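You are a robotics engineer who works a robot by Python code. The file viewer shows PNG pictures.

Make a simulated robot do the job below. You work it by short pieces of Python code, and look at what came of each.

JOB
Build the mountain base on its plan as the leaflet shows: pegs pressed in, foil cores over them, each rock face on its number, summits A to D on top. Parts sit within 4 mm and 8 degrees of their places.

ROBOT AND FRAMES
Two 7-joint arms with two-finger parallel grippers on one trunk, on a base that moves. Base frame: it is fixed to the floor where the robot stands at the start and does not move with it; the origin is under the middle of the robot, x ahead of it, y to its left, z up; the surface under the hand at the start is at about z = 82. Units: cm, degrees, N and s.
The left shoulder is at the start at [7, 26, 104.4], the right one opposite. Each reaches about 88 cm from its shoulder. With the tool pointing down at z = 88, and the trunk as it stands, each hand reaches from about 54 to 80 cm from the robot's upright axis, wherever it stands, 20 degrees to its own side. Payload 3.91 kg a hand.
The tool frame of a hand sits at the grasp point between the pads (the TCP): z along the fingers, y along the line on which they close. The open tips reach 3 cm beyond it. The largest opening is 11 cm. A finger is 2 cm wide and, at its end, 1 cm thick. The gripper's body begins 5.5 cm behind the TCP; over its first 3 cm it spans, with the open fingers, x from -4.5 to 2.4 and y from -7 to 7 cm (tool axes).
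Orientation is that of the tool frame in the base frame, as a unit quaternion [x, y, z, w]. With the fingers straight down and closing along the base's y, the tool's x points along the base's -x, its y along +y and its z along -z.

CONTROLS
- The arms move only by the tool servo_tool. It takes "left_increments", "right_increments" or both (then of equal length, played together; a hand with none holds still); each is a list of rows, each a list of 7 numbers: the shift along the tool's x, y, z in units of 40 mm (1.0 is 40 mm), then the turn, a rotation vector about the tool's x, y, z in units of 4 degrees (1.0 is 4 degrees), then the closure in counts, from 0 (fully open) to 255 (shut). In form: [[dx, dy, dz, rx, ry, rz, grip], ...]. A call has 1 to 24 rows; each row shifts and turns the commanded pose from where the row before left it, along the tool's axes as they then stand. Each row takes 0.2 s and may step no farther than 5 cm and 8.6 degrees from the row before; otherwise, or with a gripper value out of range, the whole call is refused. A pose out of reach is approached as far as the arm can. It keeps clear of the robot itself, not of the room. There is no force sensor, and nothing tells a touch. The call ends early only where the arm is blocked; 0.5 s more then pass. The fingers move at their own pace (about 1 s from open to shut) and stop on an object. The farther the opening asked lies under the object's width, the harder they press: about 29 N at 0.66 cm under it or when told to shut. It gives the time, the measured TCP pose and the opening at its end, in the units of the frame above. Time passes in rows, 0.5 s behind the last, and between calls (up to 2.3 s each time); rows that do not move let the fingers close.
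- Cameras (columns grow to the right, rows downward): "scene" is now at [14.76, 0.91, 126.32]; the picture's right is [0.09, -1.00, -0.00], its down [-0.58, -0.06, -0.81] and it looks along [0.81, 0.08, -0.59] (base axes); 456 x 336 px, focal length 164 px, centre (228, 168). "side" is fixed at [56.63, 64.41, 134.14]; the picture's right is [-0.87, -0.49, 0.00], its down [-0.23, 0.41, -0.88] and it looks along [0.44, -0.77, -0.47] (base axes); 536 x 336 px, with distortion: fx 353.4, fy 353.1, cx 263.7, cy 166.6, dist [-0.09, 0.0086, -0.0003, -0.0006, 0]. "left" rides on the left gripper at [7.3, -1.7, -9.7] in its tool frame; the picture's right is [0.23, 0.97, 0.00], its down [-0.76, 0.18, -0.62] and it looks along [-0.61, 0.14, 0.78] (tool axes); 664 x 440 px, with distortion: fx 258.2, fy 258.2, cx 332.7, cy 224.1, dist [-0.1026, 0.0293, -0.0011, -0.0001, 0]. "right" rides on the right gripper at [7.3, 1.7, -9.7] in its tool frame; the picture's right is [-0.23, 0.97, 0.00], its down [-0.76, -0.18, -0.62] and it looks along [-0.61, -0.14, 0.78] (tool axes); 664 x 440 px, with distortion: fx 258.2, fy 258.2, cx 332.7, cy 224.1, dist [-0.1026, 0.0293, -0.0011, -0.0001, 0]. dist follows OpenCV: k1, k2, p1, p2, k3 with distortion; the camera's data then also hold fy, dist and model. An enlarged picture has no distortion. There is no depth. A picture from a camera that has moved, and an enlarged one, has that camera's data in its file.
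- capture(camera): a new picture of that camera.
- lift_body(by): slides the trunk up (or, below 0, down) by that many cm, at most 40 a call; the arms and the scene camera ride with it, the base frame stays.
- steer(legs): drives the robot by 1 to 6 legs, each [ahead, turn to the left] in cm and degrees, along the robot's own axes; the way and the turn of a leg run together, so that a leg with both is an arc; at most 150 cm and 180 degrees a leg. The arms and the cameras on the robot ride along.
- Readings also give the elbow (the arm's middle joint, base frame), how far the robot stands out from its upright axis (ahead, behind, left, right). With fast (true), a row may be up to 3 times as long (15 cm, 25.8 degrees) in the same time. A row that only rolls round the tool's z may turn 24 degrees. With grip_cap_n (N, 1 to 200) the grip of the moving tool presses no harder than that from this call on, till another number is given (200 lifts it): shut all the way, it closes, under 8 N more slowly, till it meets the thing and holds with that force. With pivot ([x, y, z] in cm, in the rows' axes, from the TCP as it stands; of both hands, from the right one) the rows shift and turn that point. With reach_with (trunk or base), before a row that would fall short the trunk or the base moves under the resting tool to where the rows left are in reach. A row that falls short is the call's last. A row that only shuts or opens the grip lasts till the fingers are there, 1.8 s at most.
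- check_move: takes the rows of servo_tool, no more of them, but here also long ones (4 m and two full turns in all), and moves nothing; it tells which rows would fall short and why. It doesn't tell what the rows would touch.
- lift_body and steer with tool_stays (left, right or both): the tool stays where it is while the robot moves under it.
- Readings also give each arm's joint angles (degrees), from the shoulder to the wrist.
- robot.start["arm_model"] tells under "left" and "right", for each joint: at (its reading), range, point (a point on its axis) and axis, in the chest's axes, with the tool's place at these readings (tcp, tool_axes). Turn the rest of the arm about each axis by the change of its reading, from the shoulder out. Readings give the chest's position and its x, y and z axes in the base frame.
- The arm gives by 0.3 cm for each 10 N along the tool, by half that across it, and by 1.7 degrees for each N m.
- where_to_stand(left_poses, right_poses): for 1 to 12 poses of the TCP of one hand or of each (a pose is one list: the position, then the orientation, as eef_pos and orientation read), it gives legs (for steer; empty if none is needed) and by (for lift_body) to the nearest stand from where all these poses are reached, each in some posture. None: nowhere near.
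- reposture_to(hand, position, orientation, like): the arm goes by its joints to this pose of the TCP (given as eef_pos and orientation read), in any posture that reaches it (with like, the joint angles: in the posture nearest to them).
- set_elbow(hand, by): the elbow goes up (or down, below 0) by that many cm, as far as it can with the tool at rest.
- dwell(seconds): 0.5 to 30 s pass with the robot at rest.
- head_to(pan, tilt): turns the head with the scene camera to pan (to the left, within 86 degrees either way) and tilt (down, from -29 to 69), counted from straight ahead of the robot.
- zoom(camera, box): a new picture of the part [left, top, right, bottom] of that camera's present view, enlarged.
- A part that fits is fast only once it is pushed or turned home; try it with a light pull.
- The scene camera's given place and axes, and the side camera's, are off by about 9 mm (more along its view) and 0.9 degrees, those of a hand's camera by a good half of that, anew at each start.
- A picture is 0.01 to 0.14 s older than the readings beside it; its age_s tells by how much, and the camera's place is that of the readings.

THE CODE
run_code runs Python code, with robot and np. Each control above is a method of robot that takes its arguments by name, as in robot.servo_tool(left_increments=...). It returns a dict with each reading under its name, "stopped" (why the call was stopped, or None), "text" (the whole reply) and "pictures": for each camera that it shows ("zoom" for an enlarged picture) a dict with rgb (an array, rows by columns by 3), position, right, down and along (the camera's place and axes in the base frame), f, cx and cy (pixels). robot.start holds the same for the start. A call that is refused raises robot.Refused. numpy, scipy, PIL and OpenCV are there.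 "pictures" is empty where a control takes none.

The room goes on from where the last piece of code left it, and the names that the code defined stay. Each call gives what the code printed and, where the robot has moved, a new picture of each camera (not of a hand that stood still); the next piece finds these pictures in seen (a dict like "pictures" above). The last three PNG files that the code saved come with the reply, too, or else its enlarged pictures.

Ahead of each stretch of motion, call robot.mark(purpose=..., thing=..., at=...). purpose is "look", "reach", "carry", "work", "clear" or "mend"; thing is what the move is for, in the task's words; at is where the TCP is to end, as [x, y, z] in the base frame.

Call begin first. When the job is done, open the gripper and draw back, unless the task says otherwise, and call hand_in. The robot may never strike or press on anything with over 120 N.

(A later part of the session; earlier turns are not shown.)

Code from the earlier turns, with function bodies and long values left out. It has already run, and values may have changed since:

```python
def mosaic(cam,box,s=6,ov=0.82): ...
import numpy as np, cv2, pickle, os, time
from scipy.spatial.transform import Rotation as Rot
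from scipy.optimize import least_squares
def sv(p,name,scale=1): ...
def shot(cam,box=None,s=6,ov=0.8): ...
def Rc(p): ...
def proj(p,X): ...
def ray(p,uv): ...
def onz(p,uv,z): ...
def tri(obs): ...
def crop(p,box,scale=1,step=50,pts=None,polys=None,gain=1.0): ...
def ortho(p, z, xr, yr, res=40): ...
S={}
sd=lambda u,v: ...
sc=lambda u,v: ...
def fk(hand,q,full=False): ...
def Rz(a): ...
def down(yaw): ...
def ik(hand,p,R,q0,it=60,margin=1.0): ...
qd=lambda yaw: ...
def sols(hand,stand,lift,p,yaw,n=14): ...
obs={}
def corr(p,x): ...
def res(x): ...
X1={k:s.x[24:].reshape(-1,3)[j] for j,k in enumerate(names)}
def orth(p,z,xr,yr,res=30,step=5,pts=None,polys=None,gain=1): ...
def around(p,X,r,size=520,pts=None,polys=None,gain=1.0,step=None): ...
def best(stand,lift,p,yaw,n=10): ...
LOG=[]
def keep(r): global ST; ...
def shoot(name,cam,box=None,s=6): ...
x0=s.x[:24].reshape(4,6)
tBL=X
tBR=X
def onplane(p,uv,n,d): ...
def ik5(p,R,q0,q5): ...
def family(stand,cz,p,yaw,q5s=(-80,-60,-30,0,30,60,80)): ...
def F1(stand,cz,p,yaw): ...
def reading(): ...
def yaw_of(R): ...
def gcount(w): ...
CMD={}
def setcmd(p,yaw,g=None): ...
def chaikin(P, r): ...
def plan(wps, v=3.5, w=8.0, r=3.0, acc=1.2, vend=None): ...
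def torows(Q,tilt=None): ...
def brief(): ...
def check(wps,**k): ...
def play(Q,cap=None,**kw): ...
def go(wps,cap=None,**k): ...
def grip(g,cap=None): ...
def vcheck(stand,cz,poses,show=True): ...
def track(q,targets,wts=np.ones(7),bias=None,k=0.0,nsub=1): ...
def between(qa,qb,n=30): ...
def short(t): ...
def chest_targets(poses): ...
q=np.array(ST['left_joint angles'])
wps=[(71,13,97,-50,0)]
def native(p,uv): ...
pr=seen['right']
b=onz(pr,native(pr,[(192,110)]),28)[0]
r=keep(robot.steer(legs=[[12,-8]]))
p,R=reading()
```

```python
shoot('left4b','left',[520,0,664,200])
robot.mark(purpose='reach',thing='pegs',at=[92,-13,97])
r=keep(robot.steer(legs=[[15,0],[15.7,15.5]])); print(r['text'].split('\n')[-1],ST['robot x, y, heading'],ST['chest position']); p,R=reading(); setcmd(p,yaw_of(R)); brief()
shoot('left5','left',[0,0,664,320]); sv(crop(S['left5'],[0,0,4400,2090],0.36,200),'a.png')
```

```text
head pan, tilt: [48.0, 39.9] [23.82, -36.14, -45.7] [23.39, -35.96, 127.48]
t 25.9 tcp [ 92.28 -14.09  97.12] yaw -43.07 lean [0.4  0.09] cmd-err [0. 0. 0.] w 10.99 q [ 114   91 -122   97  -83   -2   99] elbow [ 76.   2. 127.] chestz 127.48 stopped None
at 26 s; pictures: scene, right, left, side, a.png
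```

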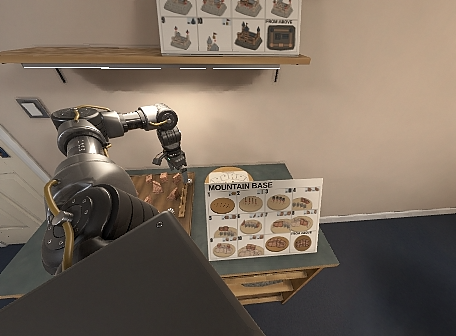

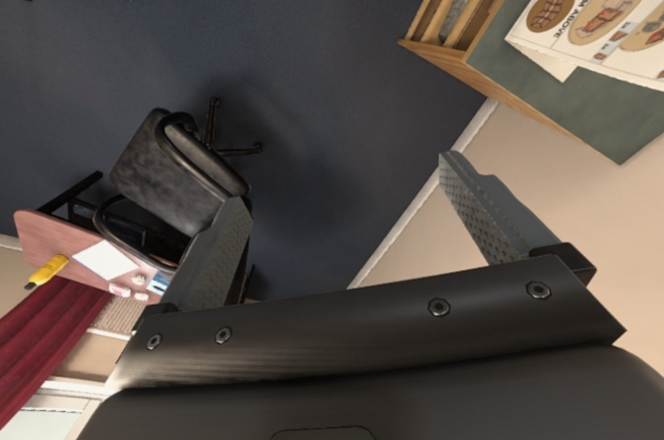

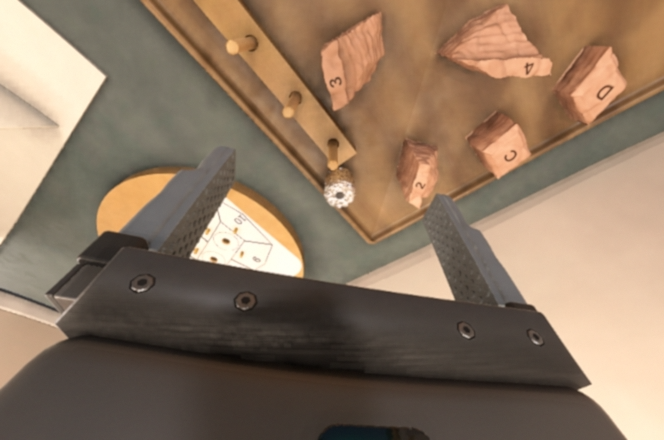

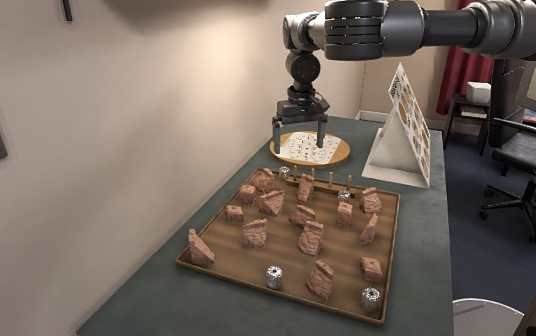

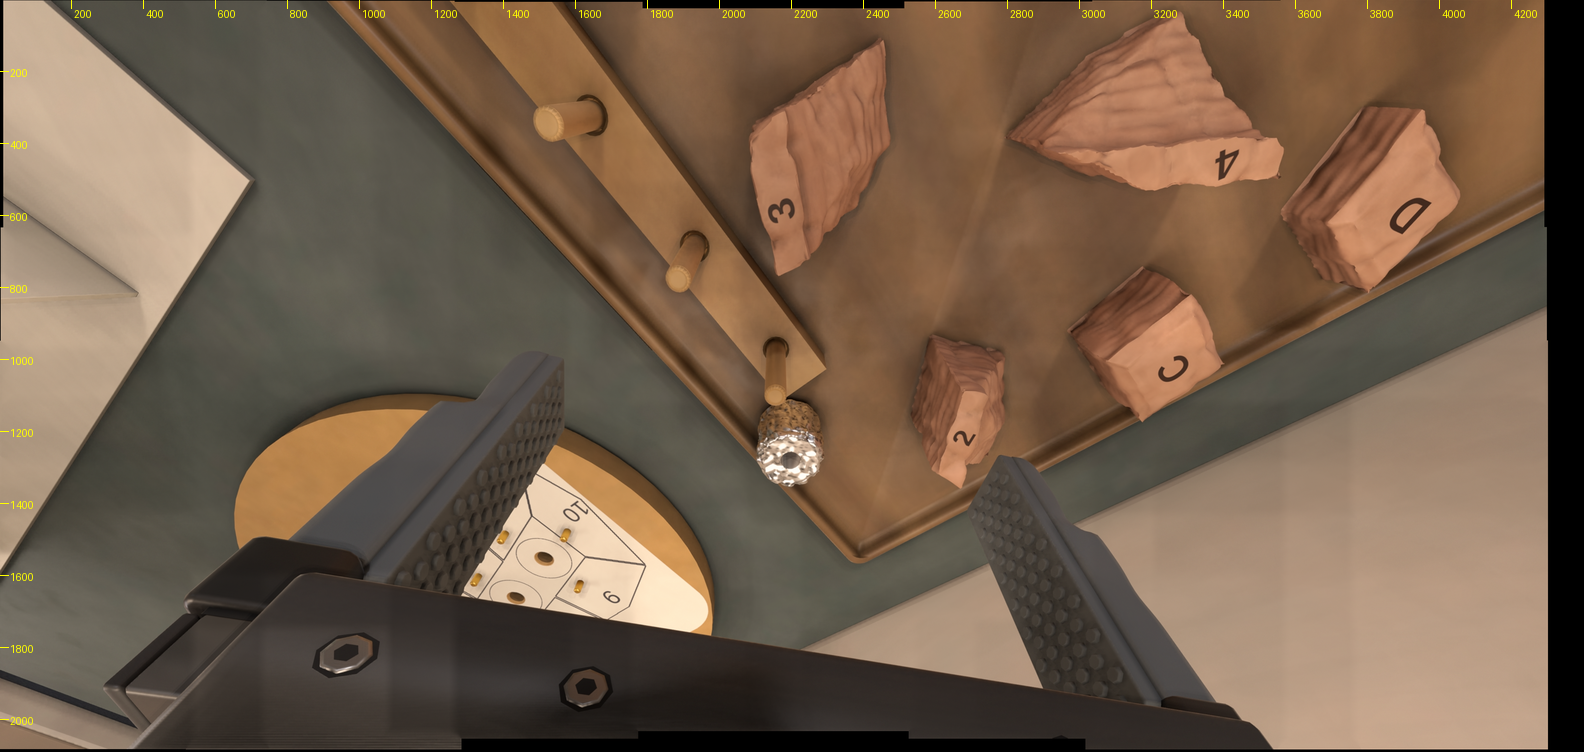

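```python
# nominal mount from all left views
LV=[k for k in S if S[k]['cam']=='left']
Ms=[];
for k in LV:
    st=S[k]['state']; R=Rot.from_quat(st['left_orientation']).as_matrix()
    Ms.append(np.r_[R.T@(S[k]['position']-st['left_eef_pos']),Rot.from_matrix(R.T@Rc(S[k])).as_rotvec(degrees=True)])
Ms=np.array(Ms); print(Ms.mean(0),Ms.std(0))
Mp=np.array([7.3,-1.7,-9.7]); MR=Rot.from_rotvec(Ms[:,3:].mean(0),degrees=True).as_matrix()
CAL={'side':x0[0].copy(),'scene':x0[1].copy(),'left':x0[2].copy(),'right':x0[3].copy()}
def withpose(p,c,R):
    q=dict(p); q['position']=np.array(c); q['right'],q['down'],q['along']=R.T; return q
def nominal(p):
    if p['cam']!='left': return p
    st=p['state']; R=Rot.from_quat(st['left_orientation']).as_matrix()
    c=(p['position']+np.array(st['left_eef_pos'])+R@Mp)/2
    Rm=Rot.from_matrix(np.array([R@MR,Rc(p)])).mean([1,2]).as_matrix()
    return withpose(p,c,Rm)
DV={}
def V(k):
    p=S[k]; return corr(corr(nominal(p),DV.get(k,np.zeros(6))),CAL[p['cam']])
def patch(p,X,r,res=60):
    n=int(2*r*res); g=(np.arange(n)-(n-1)/2)/res
    A,B=np.meshgrid(-g,-g,indexing='ij')
    P3=np.stack([X[0]+A.ravel(),X[1]+B.ravel(),np.full(A.size,X[2])],1)
    uv=proj(p,P3).reshape(n,n,2).astype(np.float32)
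    return cv2.remap(p['rgb'],uv[...,0],uv[...,1],cv2.INTER_CUBIC),P3.reshape(n,n,3)
def glyph(p,X,r=1.2,rr=0.75,res=50,thr=0.72):
    if (np.array(X)-p['position'])@p['along']<3: return None,None
    X=np.array(X,float)
    for it in range(3):
        im,P3=patch(p,X,r,res); g=im[...,0].astype(np.float32)
        bg=cv2.morphologyEx(g,cv2.MORPH_CLOSE,cv2.getStructuringElement(cv2.MORPH_ELLIPSE,(int(.42*res)|1,)*2))
        ratio=g/np.maximum(bg,1)
        if bg.mean()<60: return None,im
        m=(ratio<thr).astype(np.uint8); n,lab,stt,cen=cv2.connectedComponentsWithStats(m)
        c=(len(g)-1)/2; keepm=np.zeros_like(m)
        for i in range(1,n):
            if stt[i,4]>0.02*res*res and np.hypot(*(cen[i]-c))<rr*res*(1 if it==0 else .7) and (ratio[lab==i].min()<thr-0.1): keepm|=(lab==i).astype(np.uint8)
        if not keepm.any(): return None,im
        w=cv2.dilate(keepm,np.ones((5,5)))*np.clip(0.92-ratio,0,None)
        X=(P3*w[...,None]).sum((0,1))/w.sum()
    im=im.copy(); im[keepm>0,1]=200
    return proj(p,X)[0],im
LM={k:X1[k].copy() for k in ['A','B','C','D','1','2','3','4','5','7','8','10']}; LM['6']=X1['9f'].copy(); LM['9']=X1['6n'].copy()
views=['side0','scene0','scene1','scene3','right0','right1','left0','left1','left2','left3','left4','left4b','left5']
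G={}; rowsim=[]
for k in LM:
    row=[]
    for v in views:
        uv,im=glyph(V(v),LM[k]); 
        if im is None: im=np.zeros((120,120,3),np.uint8)
        im=cv2.resize(im,(100,100))
        if uv is not None: G[k,v]=uv
        else: im=im//3
        cv2.putText(im,v,(1,10),0,0.35,(255,255,0)); row.append(im)
    rowsim.append(np.hstack(row))
sv(np.vstack(rowsim),'a.png')
```

```text
[  7.273  -1.658  -9.682 -32.54  -25.725  73.728] [0.099 0.079 0.066 0.078 0.067 0.098]
at 26 s; pictures: a.png
```

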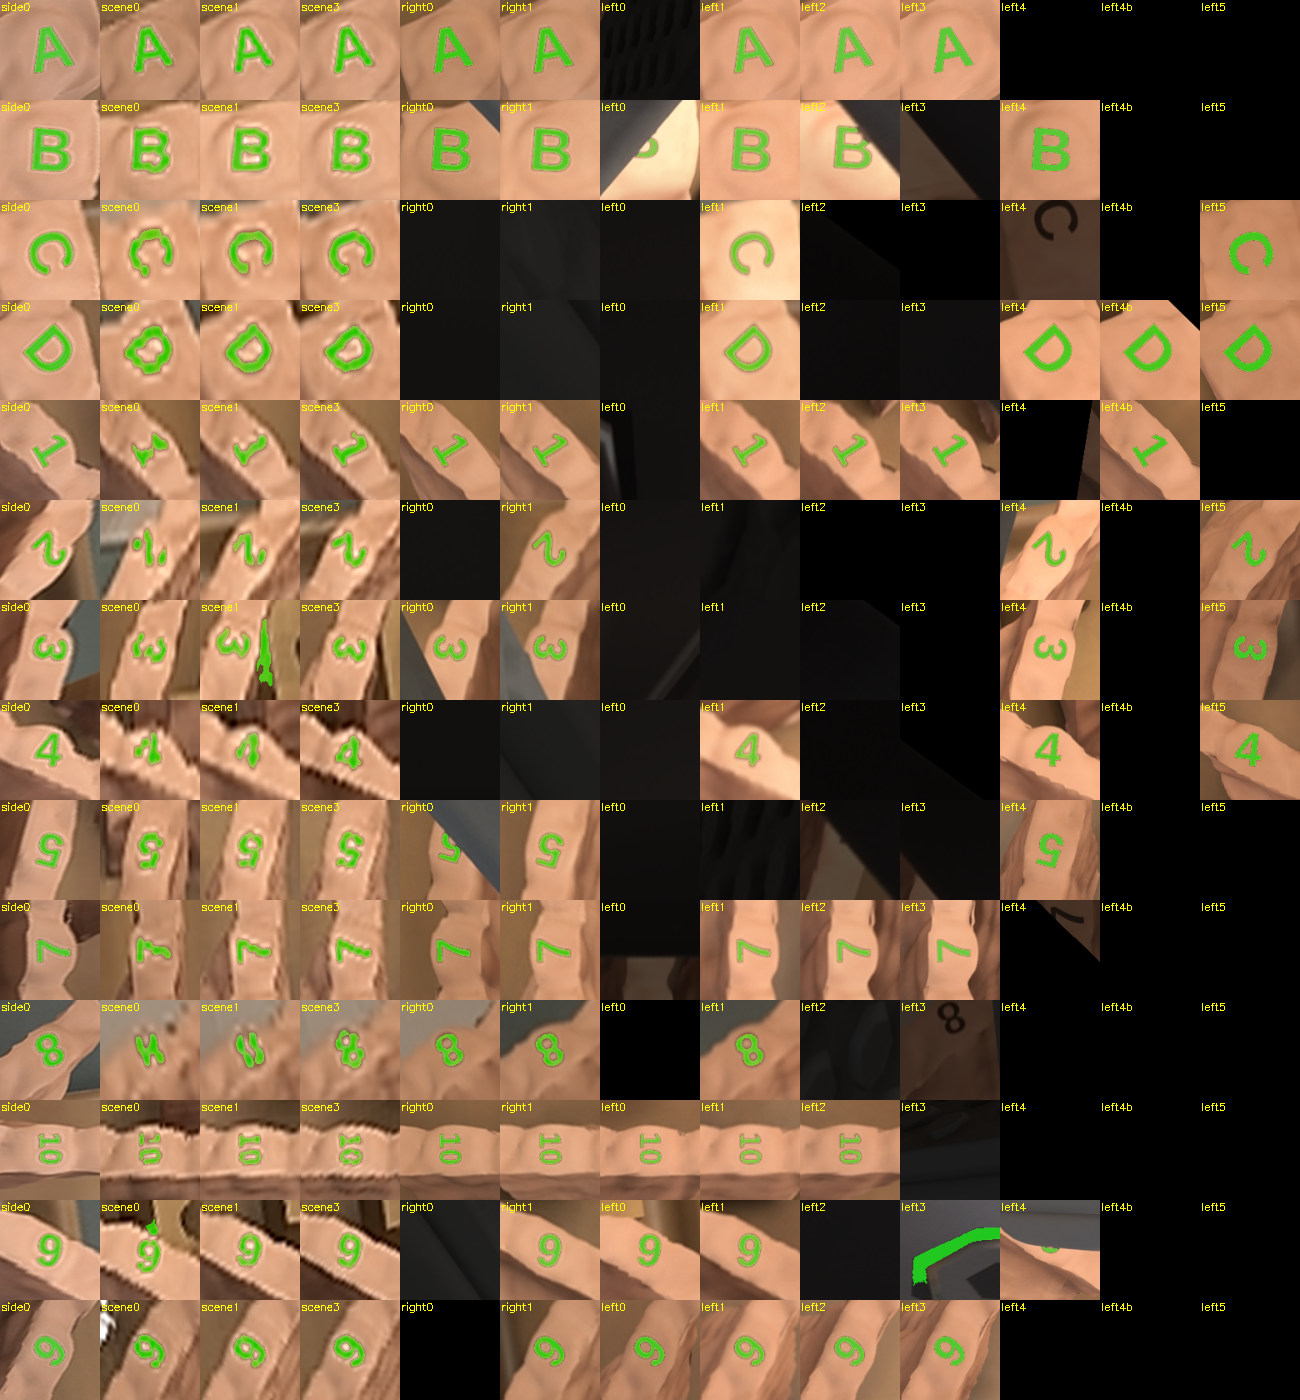

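```python
for k in [('B','left0'),('B','left2'),('3','scene1'),('5','right0'),('6','scene0'),('6','left3'),('6','left4')]: G.pop(k,None)
PG={'p1':(537,870),'p2':(720,808),'p3':(898,770),'p4':(1118,765),'p6':(1078,352),'p7':(848,310),'p8':(660,357),'p9':(475,460),'pA':(575,980),'pB':(752,957),'pC':(927,932),'pD':(1103,910)}
for k,(u,v) in PG.items(): LM[k]=np.array([112-v/45,-20-u/45,X1['hA'][2]])
def sheet(keys,views,**kw):
    rows=[]
    for v in views:
        row=[]
        for k in keys:
            uv,im=glyph(V(v),LM[k],**kw)
            if im is None: im=np.zeros((120,120,3),np.uint8)
            im=cv2.resize(im,(100,100))
            if uv is not None: G[k,v]=uv
            else: im=im//3
            cv2.putText(im,v+' '+k,(1,10),0,0.35,(255,0,0)); row.append(im)
        rows.append(np.hstack(row))
    return np.vstack(rows)
sv(sheet(list(PG),['side0','scene1','scene3','right1','left0','left1','left5'],r=1.3,rr=0.8,thr=0.78),'a.png')
```

```text
at 26 s; pictures: a.png
```

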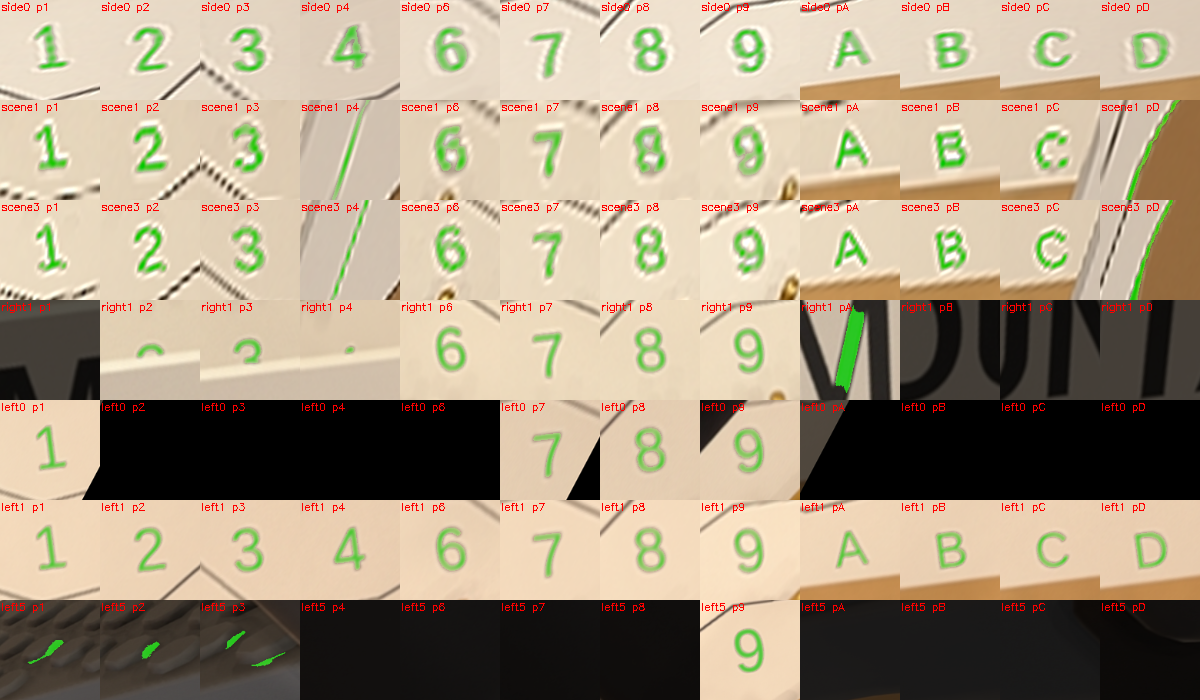

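```python
for k in [('p4','scene1'),('p4','scene3'),('pD','scene1'),('pD','scene3'),('p2','right1'),('p3','right1'),('p4','right1'),('pA','right1'),('p1','left5'),('p2','left5'),('p3','left5')]: G.pop(k,None)
SG={k:1.0 for k in G}
def addobs(v,scale,d,sg=2.0):
    for k,uv in d.items(): G[k,v]=np.array(uv,float)/scale; SG[k,v]=sg
for k in ['peg1','peg2','peg3','peg4','leafcorner','tFL','tFR','lBL','lBR','lTL','lTR']:
    LM[k]=X1[k].copy()
    for v,uv in obs[k].items(): addobs(v,1,{k:uv},2.0)
LM['tBL']=tBL; LM['tBR']=tBR
addobs('left4',.45,{'peg4':(580,648),'peg3':(705,714),'peg2':(813,770),'peg1':(906,819),'leafcorner':(465,707)},3)
addobs('left5',.36,{'peg3':(549,122),'peg2':(678,279),'peg1':(775,396),'leafcorner':(254,180)},3.5)
addobs('left1',.5,{'peg4':(465,536),'peg3':(494,602),'leafcorner':(331,459),'tFL':(1453,185),'tBL':(1225,870)},2.5)
addobs('right1',.5,{'peg4':(872,490),'peg3':(881,541),'peg2':(889,586),'peg1':(896,628),'tBL':(1541,558),'tBR':(422,843),'tFR':(78,431),'lBL':(642,266),'lBR':(178,454)},2.5)
addobs('scene1',.85,{'leafcorner':(829,1017),'tFL':(46,1258),'tBL':(216,831),'tBR':(1076,823),'tFR':(1480,1218),'lTL':(922,841),'lTR':(1407,838),'lBL':(905,1179),'lBR':(1364,1169)},2)
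addobs('left2',.45,{'tBL':(1531,635)},3); addobs('side0',.85,{'tBR':(718,307)})
from scipy.sparse import lil_matrix
def BA(verbose=True,extra=None):
    vs=sorted({v for _,v in G}); ks=[k for k in LM if sum((k,v) in G for v in vs)>=2]
    cams=['side','scene','left','right']; ci={c:i for i,c in enumerate(cams)}
    nv=len(vs); o1=24; o2=24+6*nv
    x=np.r_[np.concatenate([CAL[c] for c in cams]),np.concatenate([DV.get(v,np.zeros(6)) for v in vs]),np.concatenate([LM[k] for k in ks])]
    NOM={v:nominal(S[v]) for v in vs}
    idx={v:[j for j,k in enumerate(ks) if (k,v) in G] for v in vs}
    UV={v:np.array([G[ks[j],v] for j in idx[v]]).reshape(-1,2) for v in vs}; W={v:np.array([SG.get((ks[j],v),1.0) for j in idx[v]]) for v in vs}
    pl=[j for j,k in enumerate(ks) if k[0]=='p' and not k.startswith('peg')]; tb=[j for j,k in enumerate(ks) if k in('tFL','tFR','tBL','tBR')]
    sgc={'side':(.6,.55),'scene':(.6,.55),'left':(.35,.33),'right':(.35,.33)}
    def res(x,parts=False):
        X=x[o2:].reshape(-1,3); r=[];d={}
        for i,v in enumerate(vs):
            c=S[v]['cam']; dv=x[o1+6*i:o1+6*i+6]
            if len(idx[v]):
                e=(proj(corr(corr(NOM[v],dv),x[6*ci[c]:6*ci[c]+6]),X[idx[v]])-UV[v]); d[v]=e; r.append((e/W[v][:,None]).ravel())
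            r.append(dv/(1e-4 if c=='side' else np.array([.05,.05,.05,.05,.05,.05])))
        for c in cams: r.append(x[6*ci[c]:6*ci[c]+6]/np.repeat(sgc[c],3))
        r.append((X[pl,2]-X[pl,2].mean())/0.01); r.append((X[tb,2]-X[tb,2].mean())/0.05)
        if extra: r.append(extra(x[12:18]))
        return d if parts else np.concatenate(r)
    s=least_squares(res,x,loss='soft_l1',f_scale=2.0,max_nfev=25)
    x=s.x
    for c in cams: CAL[c]=x[6*ci[c]:6*ci[c]+6].copy()
    for i,v in enumerate(vs): DV[v]=x[o1+6*i:o1+6*i+6].copy()
    for j,k in enumerate(ks): LM[k]=x[o2+3*j:o2+3*j+3].copy()
    cov=np.linalg.inv(s.jac.T@s.jac); sd_=np.sqrt(np.diag(cov))
    if verbose:
        for c in cams: print(c,CAL[c],'+-',sd_[6*ci[c]:6*ci[c]+6].round(2))
        d=res(x,True)
        for v in vs:
            if v in d and (verbose==2 or np.abs(d[v]).max()>3):
                e=np.linalg.norm(d[v],axis=1); print(v,len(e),'rms %.2f'%np.sqrt(np.mean(e**2)),'worst',ks[idx[v][e.argmax()]],round(e.max(),1),'dv',DV[v].round(2))
    return s
s=BA(2)
for k in LM: print(k,LM[k],end=' | ')
```

```text
side [-0.214 -0.587  0.962  0.061 -0.786  0.175] +- [0.14 0.22 0.17 0.06 0.08 0.08]
scene [-0.155 -0.118 -0.574 -1.131  0.71  -0.569] +- [0.12 0.21 0.16 0.09 0.09 0.08]
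left [-0.107  0.082  0.218  0.026 -0.248 -0.653] +- [0.07 0.15 0.19 0.06 0.06 0.08]
right [-0.295 -0.062  0.07  -0.287  0.115  0.306] +- [0.1  0.17 0.19 0.09 0.08 0.09]
left0 10 rms 1.59 worst peg3 3.6 dv [ 0.01  0.03  0.02  0.01  0.02 -0.01]
left1 28 rms 0.78 worst peg3 3.0 dv [-0.01 -0.03  0.01  0.01 -0.01  0.01]
left2 6 rms 0.43 worst tBL 0.9 dv [ 0.02  0.02  0.   -0.01  0.03 -0.01]
left3 4 rms 0.33 worst 1 0.4 dv [-0.   -0.07 -0.04  0.01  0.01  0.  ]
left4 11 rms 1.11 worst peg3 2.6 dv [-0.01  0.01  0.   -0.01 -0.04  0.01]
left4b 2 rms 0.17 worst 1 0.2 dv [-0.02  0.    0.03 -0.01 -0.01 -0.  ]
left5 10 rms 1.49 worst peg3 3.7 dv [ 0.01  0.04 -0.03 -0.01  0.   -0.01]
right0 12 rms 1.67 worst peg3 5.5 dv [-0.02 -0.03 -0.02 -0.    0.01 -0.02]
right1 24 rms 1.12 worst peg3 3.1 dv [ 0.01  0.03  0.02 -0.   -0.    0.02]
scene0 23 rms 0.76 worst tFL 2.4 dv [-0.01 -0.01  0.   -0.   -0.01  0.01]
scene1 32 rms 0.69 worst tFL 2.1 dv [ 0.  0. -0.  0. -0. -0.]
scene3 24 rms 0.17 worst pA 0.3 dv [ 0.    0.01 -0.01 -0.01  0.01 -0.01]
side0 35 rms 0.84 worst peg3 2.6 dv [-0. -0.  0.  0. -0.  0.]
A [65.245  8.956 85.567] | B [75.841 -5.221 87.076] | C [100.928  -1.514  86.662] | D [99.617  6.491 85.477] | 1 [90.213 10.088 87.372] | 2 [98.846 -9.509 88.162] | 3 [ 88.532 -11.866  88.46 ] | 4 [94.041  0.05  87.473] | 5 [83.426  0.251 87.16 ] | 7 [78.973  5.833 88.067] | 8 [98.957 22.2   88.666] | 10 [68.343 -2.607 87.263] | 6 [ 72.667 -14.28   87.648] | 9 [72.497 16.257 87.661] | p1 [ 92.936 -32.368  83.951] | p2 [ 94.374 -36.552  83.951] | p3 [ 95.206 -40.614  83.951] | p4 [ 95.293 -45.487  83.951] | p6 [104.56  -44.639  83.951] | p7 [105.632 -39.554  83.951] | p8 [104.458 -35.278  83.951] | p9 [102.156 -31.112  83.951] | pA [ 90.504 -33.254  83.951] | pB [ 91.058 -37.209  83.951] | pC [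 91.578 -41.111  83.951] | pD [ 92.094 -45.116  83.951] | peg1 [ 93.592 -14.93   88.506] | peg2 [ 88.622 -15.615  88.518] | peg3 [ 83.633 -16.352  88.473] | peg4 [ 78.66  -17.035  88.513] | leafcorner [ 78.629 -29.487  82.277] | tFL [45.5   39.761 82.005] | tFR [ 61.072 -81.119  81.996] | lBL [ 59.624 -31.863  82.397] | lBR [ 64.78  -73.875  82.315] | lTL [ 74.541 -29.921 108.533] | lTR [ 79.576 -71.831 108.577] | tBL [104.824  47.471  82.01 ] | tBR [120.521 -73.505  82.003] |
at 26 s; pictures: none, as the robot has not moved
```

```python
def toolcam(p,cal=None):
    return corr(withpose(p,Mp,MR),CAL['left'] if cal is None else cal)
Mp=np.array([7.28,-1.68,-9.69])
tc=toolcam(S['left3']); ims=[]
for sgn in (-1,1):
    box=[[1,sgn*5.495,-2],[1,sgn*5.495,3],[-1,sgn*5.495,3],[-1,sgn*5.495,-2]]
    ims.append(around(tc,[0,sgn*5.6,2.4],2.0,780,polys=[proj(tc,box)],gain=1.8,step=50))
sv(np.hstack(ims),'a.png')
```

```text
at 26 s; pictures: a.png
```

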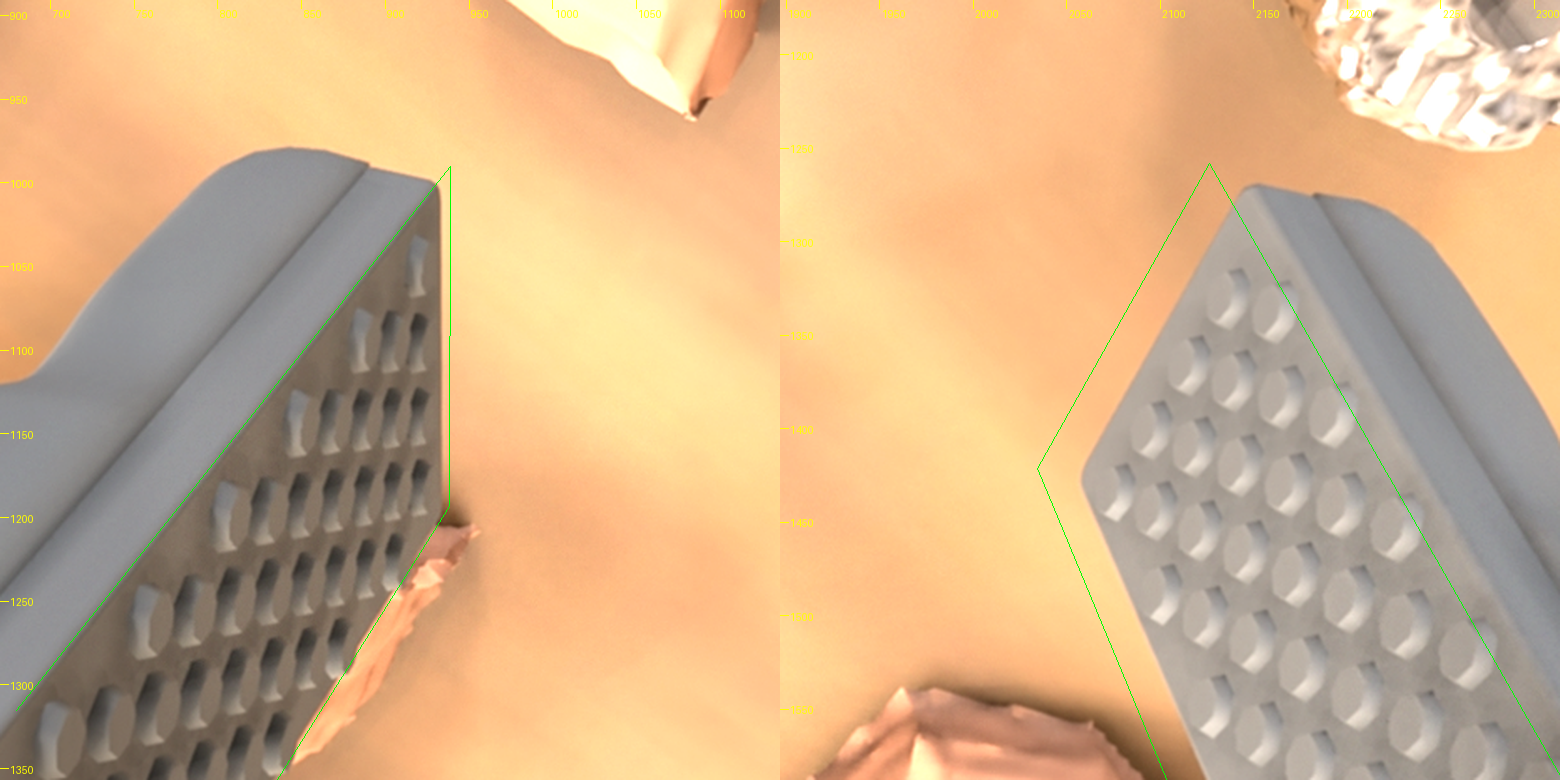

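```python
fl=lambda x,y:(700+(x-50)/1.675,900+(y-15)/1.675); fr=lambda x,y:(1950+(x-880)/1.869,1200+(y-55)/1.869)
FU=np.array([fl(441,183),fl(442,521),fr(1248,183),fr(1079,478)])
def fingres(cal,ret=False):
    tc=toolcam(S['left3'],cal)
    def f(z):
        a,b,zt=z; w=5.495+b
        return np.r_[((proj(tc,[[a,-w,zt],[-a,-w,zt],[a,w,zt],[-a,w,zt]])-FU)/2.0).ravel(),(a-1)/.05,(b-.07)/.05,(zt-3)/.08]
    z=np.array([1,.07,3.])
    for i in range(3):
        r=f(z); J=np.stack([(f(z+np.eye(3)[k]*1e-4)-r)/1e-4 for k in range(3)],1); z=z-np.linalg.lstsq(J,r,rcond=None)[0]
    return (z,f(z)) if ret else f(z)
s=BA(1,fingres); print(fingres(CAL['left'],True))
for k in LM: print(k,LM[k],end=' | ')
tc=toolcam(S['left3']); print('\ncam in tool',tc['position'])
```

```text
side [-0.239 -0.546  1.129  0.034 -0.708  0.243] +- [0.11 0.12 0.11 0.06 0.07 0.07]
scene [-0.166  0.012 -0.474 -1.12   0.774 -0.483] +- [0.11 0.14 0.12 0.09 0.08 0.07]
left [-0.189 -0.008  0.333  0.01  -0.29  -0.54 ] +- [0.02 0.05 0.1  0.06 0.06 0.06]
right [-0.33  -0.219  0.158 -0.283  0.068  0.403] +- [0.09 0.12 0.11 0.09 0.08 0.08]
left0 10 rms 1.64 worst peg3 3.8 dv [ 0.03  0.03  0.02  0.    0.02 -0.02]
left5 10 rms 1.58 worst peg3 4.0 dv [-0.02  0.02 -0.04  0.   -0.   -0.02]
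right0 12 rms 1.65 worst peg3 5.5 dv [-0.01 -0.03 -0.02 -0.    0.01 -0.02]
(array([0.976, 0.072, 2.98 ]), array([ 0.218, -0.391,  0.032, -1.343,  0.153,  0.438, -0.683,  1.356, -0.474,  0.032, -0.247]))
A [65.236  8.901 85.442] | B [75.804 -5.287 86.941] | C [100.885  -1.63   86.533] | D [99.592  6.373 85.352] | 1 [90.193  9.982 87.25 ] | 2 [98.787 -9.617 88.031] | 3 [ 88.477 -11.952  88.322] | 4 [94.005 -0.054 87.342] | 5 [83.393  0.166 87.03 ] | 7 [78.949  5.751 87.941] | 8 [98.956 22.074 88.547] | 10 [68.311 -2.663 87.131] | 6 [ 72.613 -14.337  87.508] | 9 [72.495 16.181 87.54 ] | p1 [ 92.844 -32.455  83.799] | p2 [ 94.271 -36.638  83.799] | p3 [ 95.094 -40.697  83.799] | p4 [ 95.169 -45.563  83.799] | p6 [104.436 -44.737  83.799] | p7 [105.518 -39.658  83.799] | p8 [104.355 -35.384  83.799] | p9 [102.064 -31.22   83.799] | pA [ 90.41  -33.336  83.799] | pB [ 90.955 -37.288  83.799] | pC [ 91.467 -41.187  83.799] | pD [ 91.973 -45.186  83.799] | peg1 [ 93.527 -15.024  88.369] | peg2 [ 88.559 -15.7    88.379] | peg3 [ 83.571 -16.428  88.331] | peg4 [ 78.598 -17.101  88.37 ] | leafcorner [ 78.548 -29.544  82.129] | tFL [45.566 39.738 81.863] | tFR [ 60.894 -81.097  81.849] | lBL [ 59.544 -31.885  82.251] | lBR [ 64.625 -73.892  82.143] | lTL [ 74.456 -29.986 108.375] | lTR [ 79.415 -71.885 108.394] | tBL [104.915  47.358  81.871] | tBR [120.324 -73.603  81.857] | 
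cam in tool [ 7.041 -1.818 -9.425]
at 26 s; pictures: none, as the robot has not moved
```

```python
def mean_pose(n=3):
    ps=np.array([l['left_eef_pos'] for l in LOG[-n:]]); return ps.mean(0)
p5=nominal(S['left5']); Rt=Rc(corr(p5,DV['left5']))@MR.T; pt=corr(p5,DV['left5'])['position']-Rt@Mp
setcmd(pt,yaw_of(Rt)); CMD['R']=Rt; print(pt,yaw_of(Rt),np.degrees(Rt[:2,2]))
pk=LM['peg1']
wps=[(pk[0],pk[1],92.6,-83,gcount(2.4))]
check(wps)
robot.mark(purpose='reach',thing='peg',at=[float(pk[0]),float(pk[1]),89.6])
go(wps)
def look(name,box=[130,0,540,310],s=6):
    shoot(name,'left',box,s); return V(name)
def tool_of(v):
    # true tool pose that goes with a corrected hand view
    tc=toolcam(v); R=Rc(v)@Rc(tc).T; return v['position']-R@tc['position'],R
def circ(c,r,n=40): 
    a=np.linspace(0,2*np.pi,n); return np.array(c)+r*np.stack([np.cos(a),np.sin(a),0*a],1)
v=look('left6'); print(tool_of(v)[0])
sv(crop(v,[0,0,2600,2000],0.55,100,polys=[proj(v,circ(LM['peg%d'%i],.4)) for i in (1,2,3)]+[proj(v,[tool_of(v)[0]+tool_of(v)[1]@[0,0,z] for z in (3,8)])]),'a.png')
```

```text
[ 92.302 -14.028  97.215] -42.990895515523654 [0.383 0.072]
7 rows: every row is in reach
["left joints allow a turn about the tool's z of: [230.0, -110.0]"]
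t 27.7 tcp [ 93.71 -15.16  92.34] yaw -82.87 lean [0.24 0.1 ] cmd-err [ 0.183 -0.136 -0.26 ] w 2.36 q [ 105   87 -125   93  -70    0   58] elbow [ 77.   0. 127.] chestz 127.44 stopped None
[ 93.667 -15.135  92.344]
at 28 s; pictures: scene, right, left, side, a.png
```

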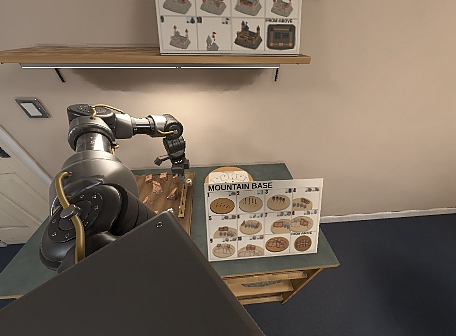

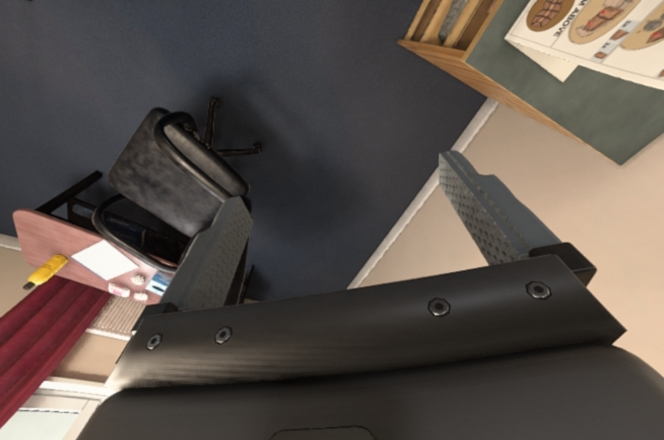

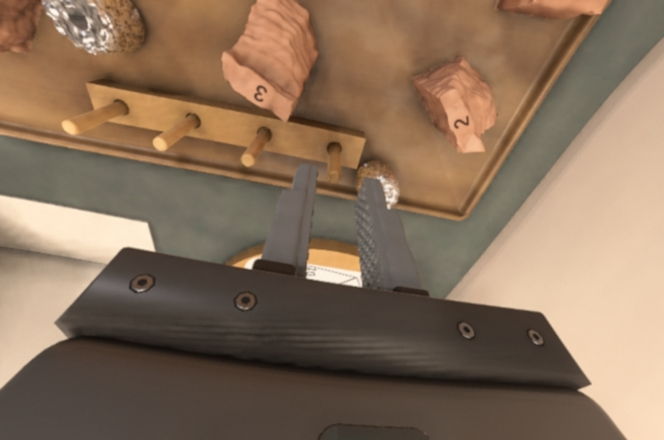

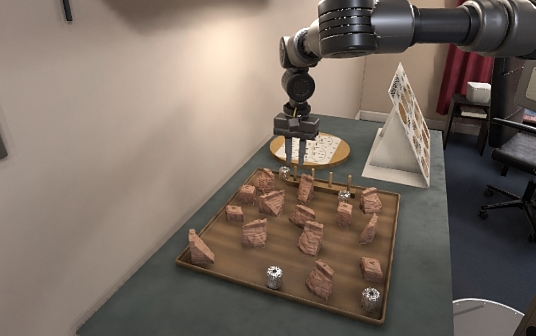

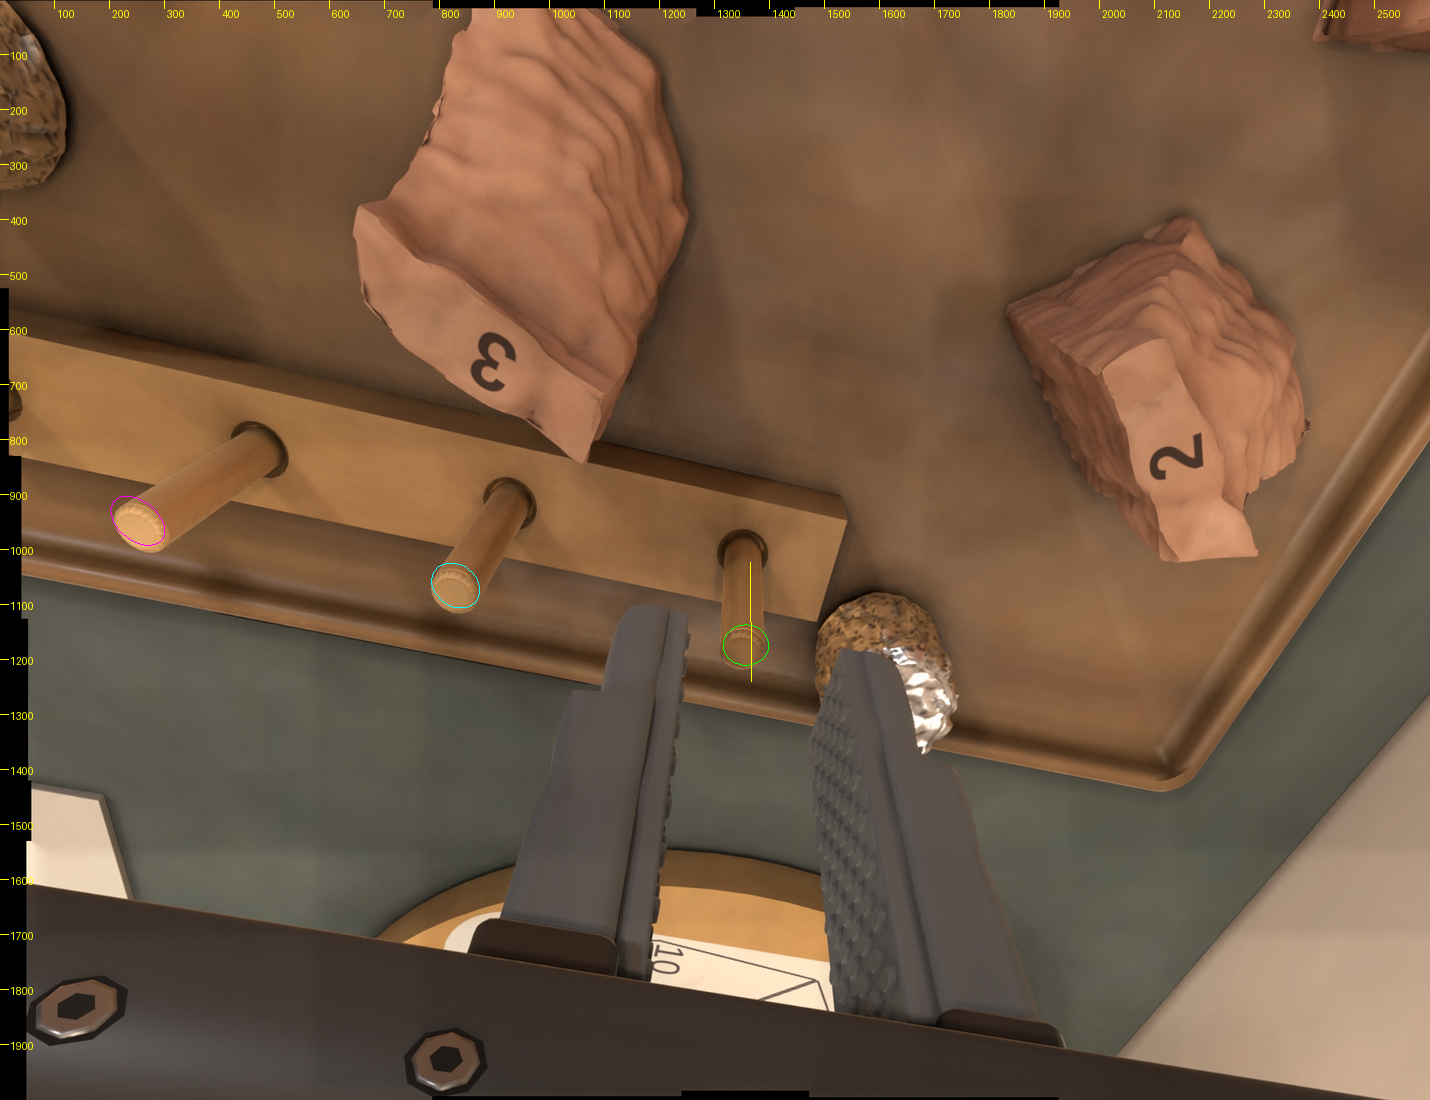

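```python
def sync(v):
    p,R=tool_of(v); y=yaw_of(R); y+=360*round((CMD['yaw']-y)/360); setcmd(p,y); CMD['R']=R
def refine(name,keys,**kw):
    # pose of one hand view from printed labels with known places
    for k in keys:
        uv,im=glyph(V(name),LM[k],**kw)
        if uv is not None: G[k,name]=uv; SG[k,name]=1.0
    return solve_view(name)
def solve_view(name,sg=.05):
    ks=[k for k in LM if (k,name) in G]; nm=nominal(S[name]); UV=np.array([G[k,name] for k in ks]); X=np.array([LM[k] for k in ks]); w=np.array([SG[k,name] for k in ks])
    f=lambda d:np.r_[((proj(corr(corr(nm,d),CAL['left']),X)-UV)/(1.5*w[:,None])).ravel(),d/sg]
    s=least_squares(f,np.zeros(6),loss='soft_l1',f_scale=2); DV[name]=s.x
    e=np.linalg.norm(proj(V(name),X)-UV,axis=1); print(name,'dv',s.x.round(2),'res',dict(zip(ks,e.round(1).tolist()))); return V(name)
addobs('left6',.55,{'peg1':(744,647),'peg2':(455,590),'peg3':(141,525)},3)
v=refine('left6',['2','3']); sync(v); print(CMD['p'])
pk=onz(v,np.array([(744,646)])/.55,88.33)[0]; print(pk)
go([(pk[0],pk[1],89.6,-83)],v=1.5,acc=0.7)
grip(255)
v=look('left7',[230,60,440,300]); print(tool_of(v)[0])
shoot('side7','side',[270,140,330,190])
sv(np.hstack([around(v,CMD['p']+[0,0,-4],3,700),around(V('side7'),CMD['p']+[0,0,-3],5,700)]),'a.png')
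```

```text
left6 dv [ 0.07 -0.05 -0.16  0.01  0.02 -0.01] res {'2': 0.8, '3': 0.9, 'peg1': 6.6, 'peg2': 2.2, 'peg3': 5.1}
[ 93.685 -14.981  92.439]
[ 93.537 -14.956  88.33 ]
["left joints allow a turn about the tool's z of: [230.0, -110.0]"]
t 28.9 tcp [ 93.5  -15.1   89.46] yaw -83.03 lean [-0.08 -0.09] cmd-err [-0.037 -0.144 -0.14 ] w 2.36 q [ 100   85 -127   91  -63    0   59] elbow [ 78.  -1. 127.] chestz 127.45 stopped None
["left joints allow a turn about the tool's z of: [230.0, -110.0]"]
t 29.7 tcp [ 93.53 -15.09  89.43] yaw -83.03 lean [0. 0.] cmd-err [-0.007 -0.134 -0.17 ] w 0.66 q [ 100   85 -127   91  -63    0   59] elbow [ 78.  -1. 127.] chestz 127.44 stopped None
[ 93.571 -15.087  89.468]
at 30 s; pictures: scene, left, side, a.png
```

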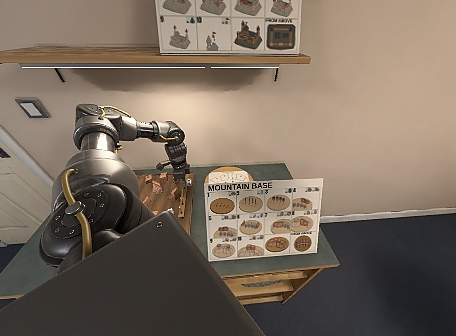

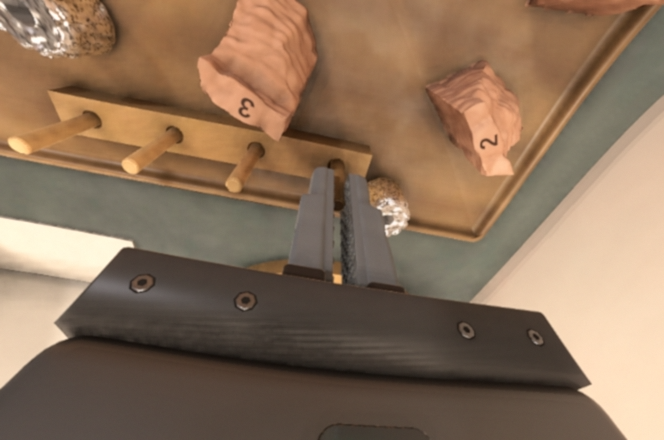

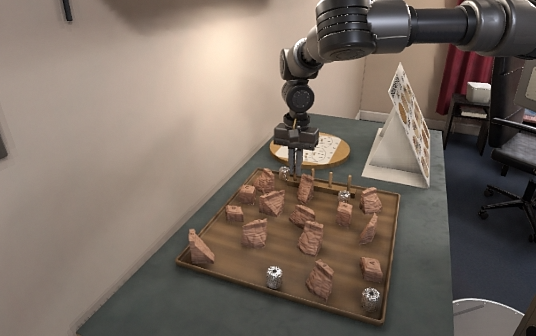

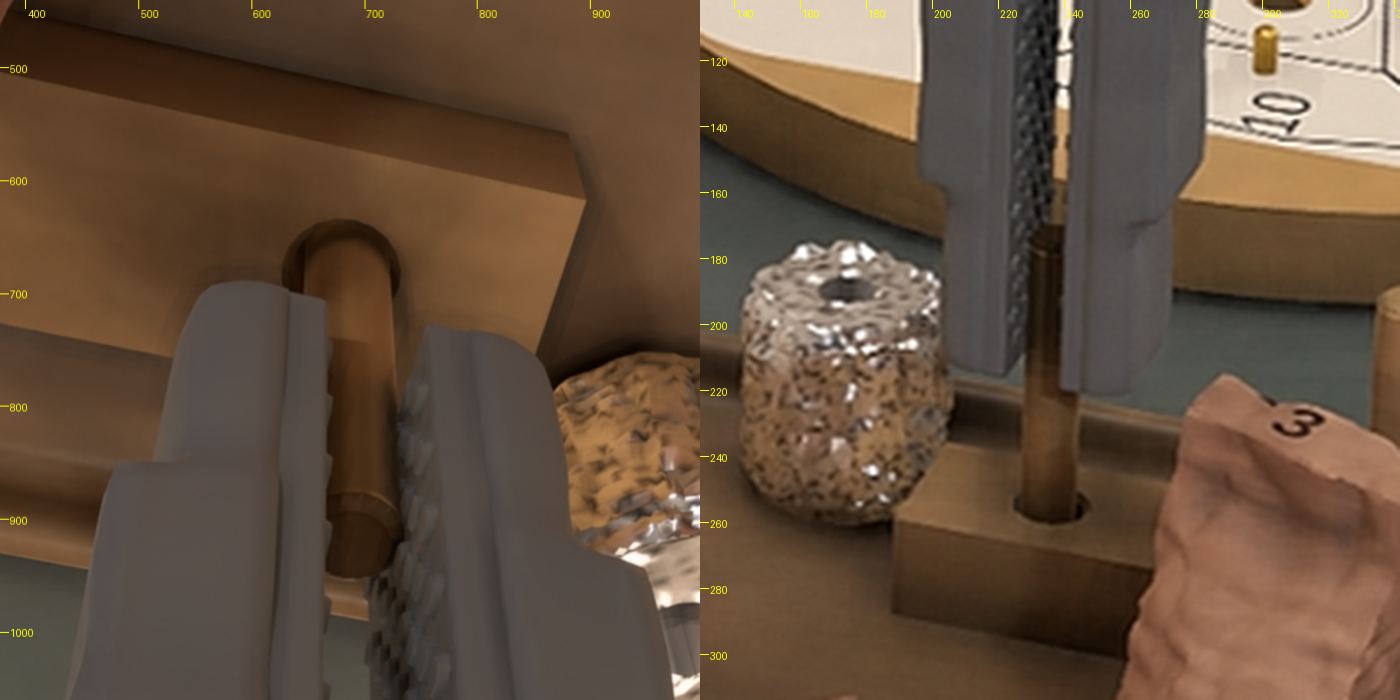

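```python
ZP=83.8
H={k:onz(V('side0'),obs['h'+k]['side0'],ZP)[0] for k in 'ABCD'}; print(H)
v=refine('left7',['3']) if False else v
p=CMD['p']; h=H['D']
wps=[(p[0],p[1],94.5),(h[0],h[1]+2,94.5),(h[0],h[1],92.6)]
check(wps,r=1.5)
robot.mark(purpose='carry',thing='peg',at=[float(h[0]),float(h[1]),89.6])
go(wps,r=1.5)
v=look('left8',[60,0,600,310]); shoot('side8','side',[265,115,355,170])
sv(crop(v,[0,0,3500,2000],0.45,100),'a.png'); sv(around(V('side8'),h+[0,0,2],6,700),'b.png')
```

```text
{'A': array([ 97.728, -32.429,  83.8  ]), 'B': array([ 99.295, -36.257,  83.8  ]), 'C': array([100.101, -40.24 ,  83.8  ]), 'D': array([ 99.63 , -44.191,  83.8  ])}
12 rows: every row is in reach
["left joints allow a turn about the tool's z of: [260.0, -110.0]"]
t 32.6 tcp [ 99.58 -44.46  92.41] yaw -83.03 lean [-0.08 -0.09] cmd-err [-0.05  -0.269 -0.19 ] w 0.66 q [  91   43 -115   61  -69   12   73] elbow [ 85. -28. 126.] chestz 127.45 stopped None
at 33 s; pictures: scene, left, side, a.png, b.png
```

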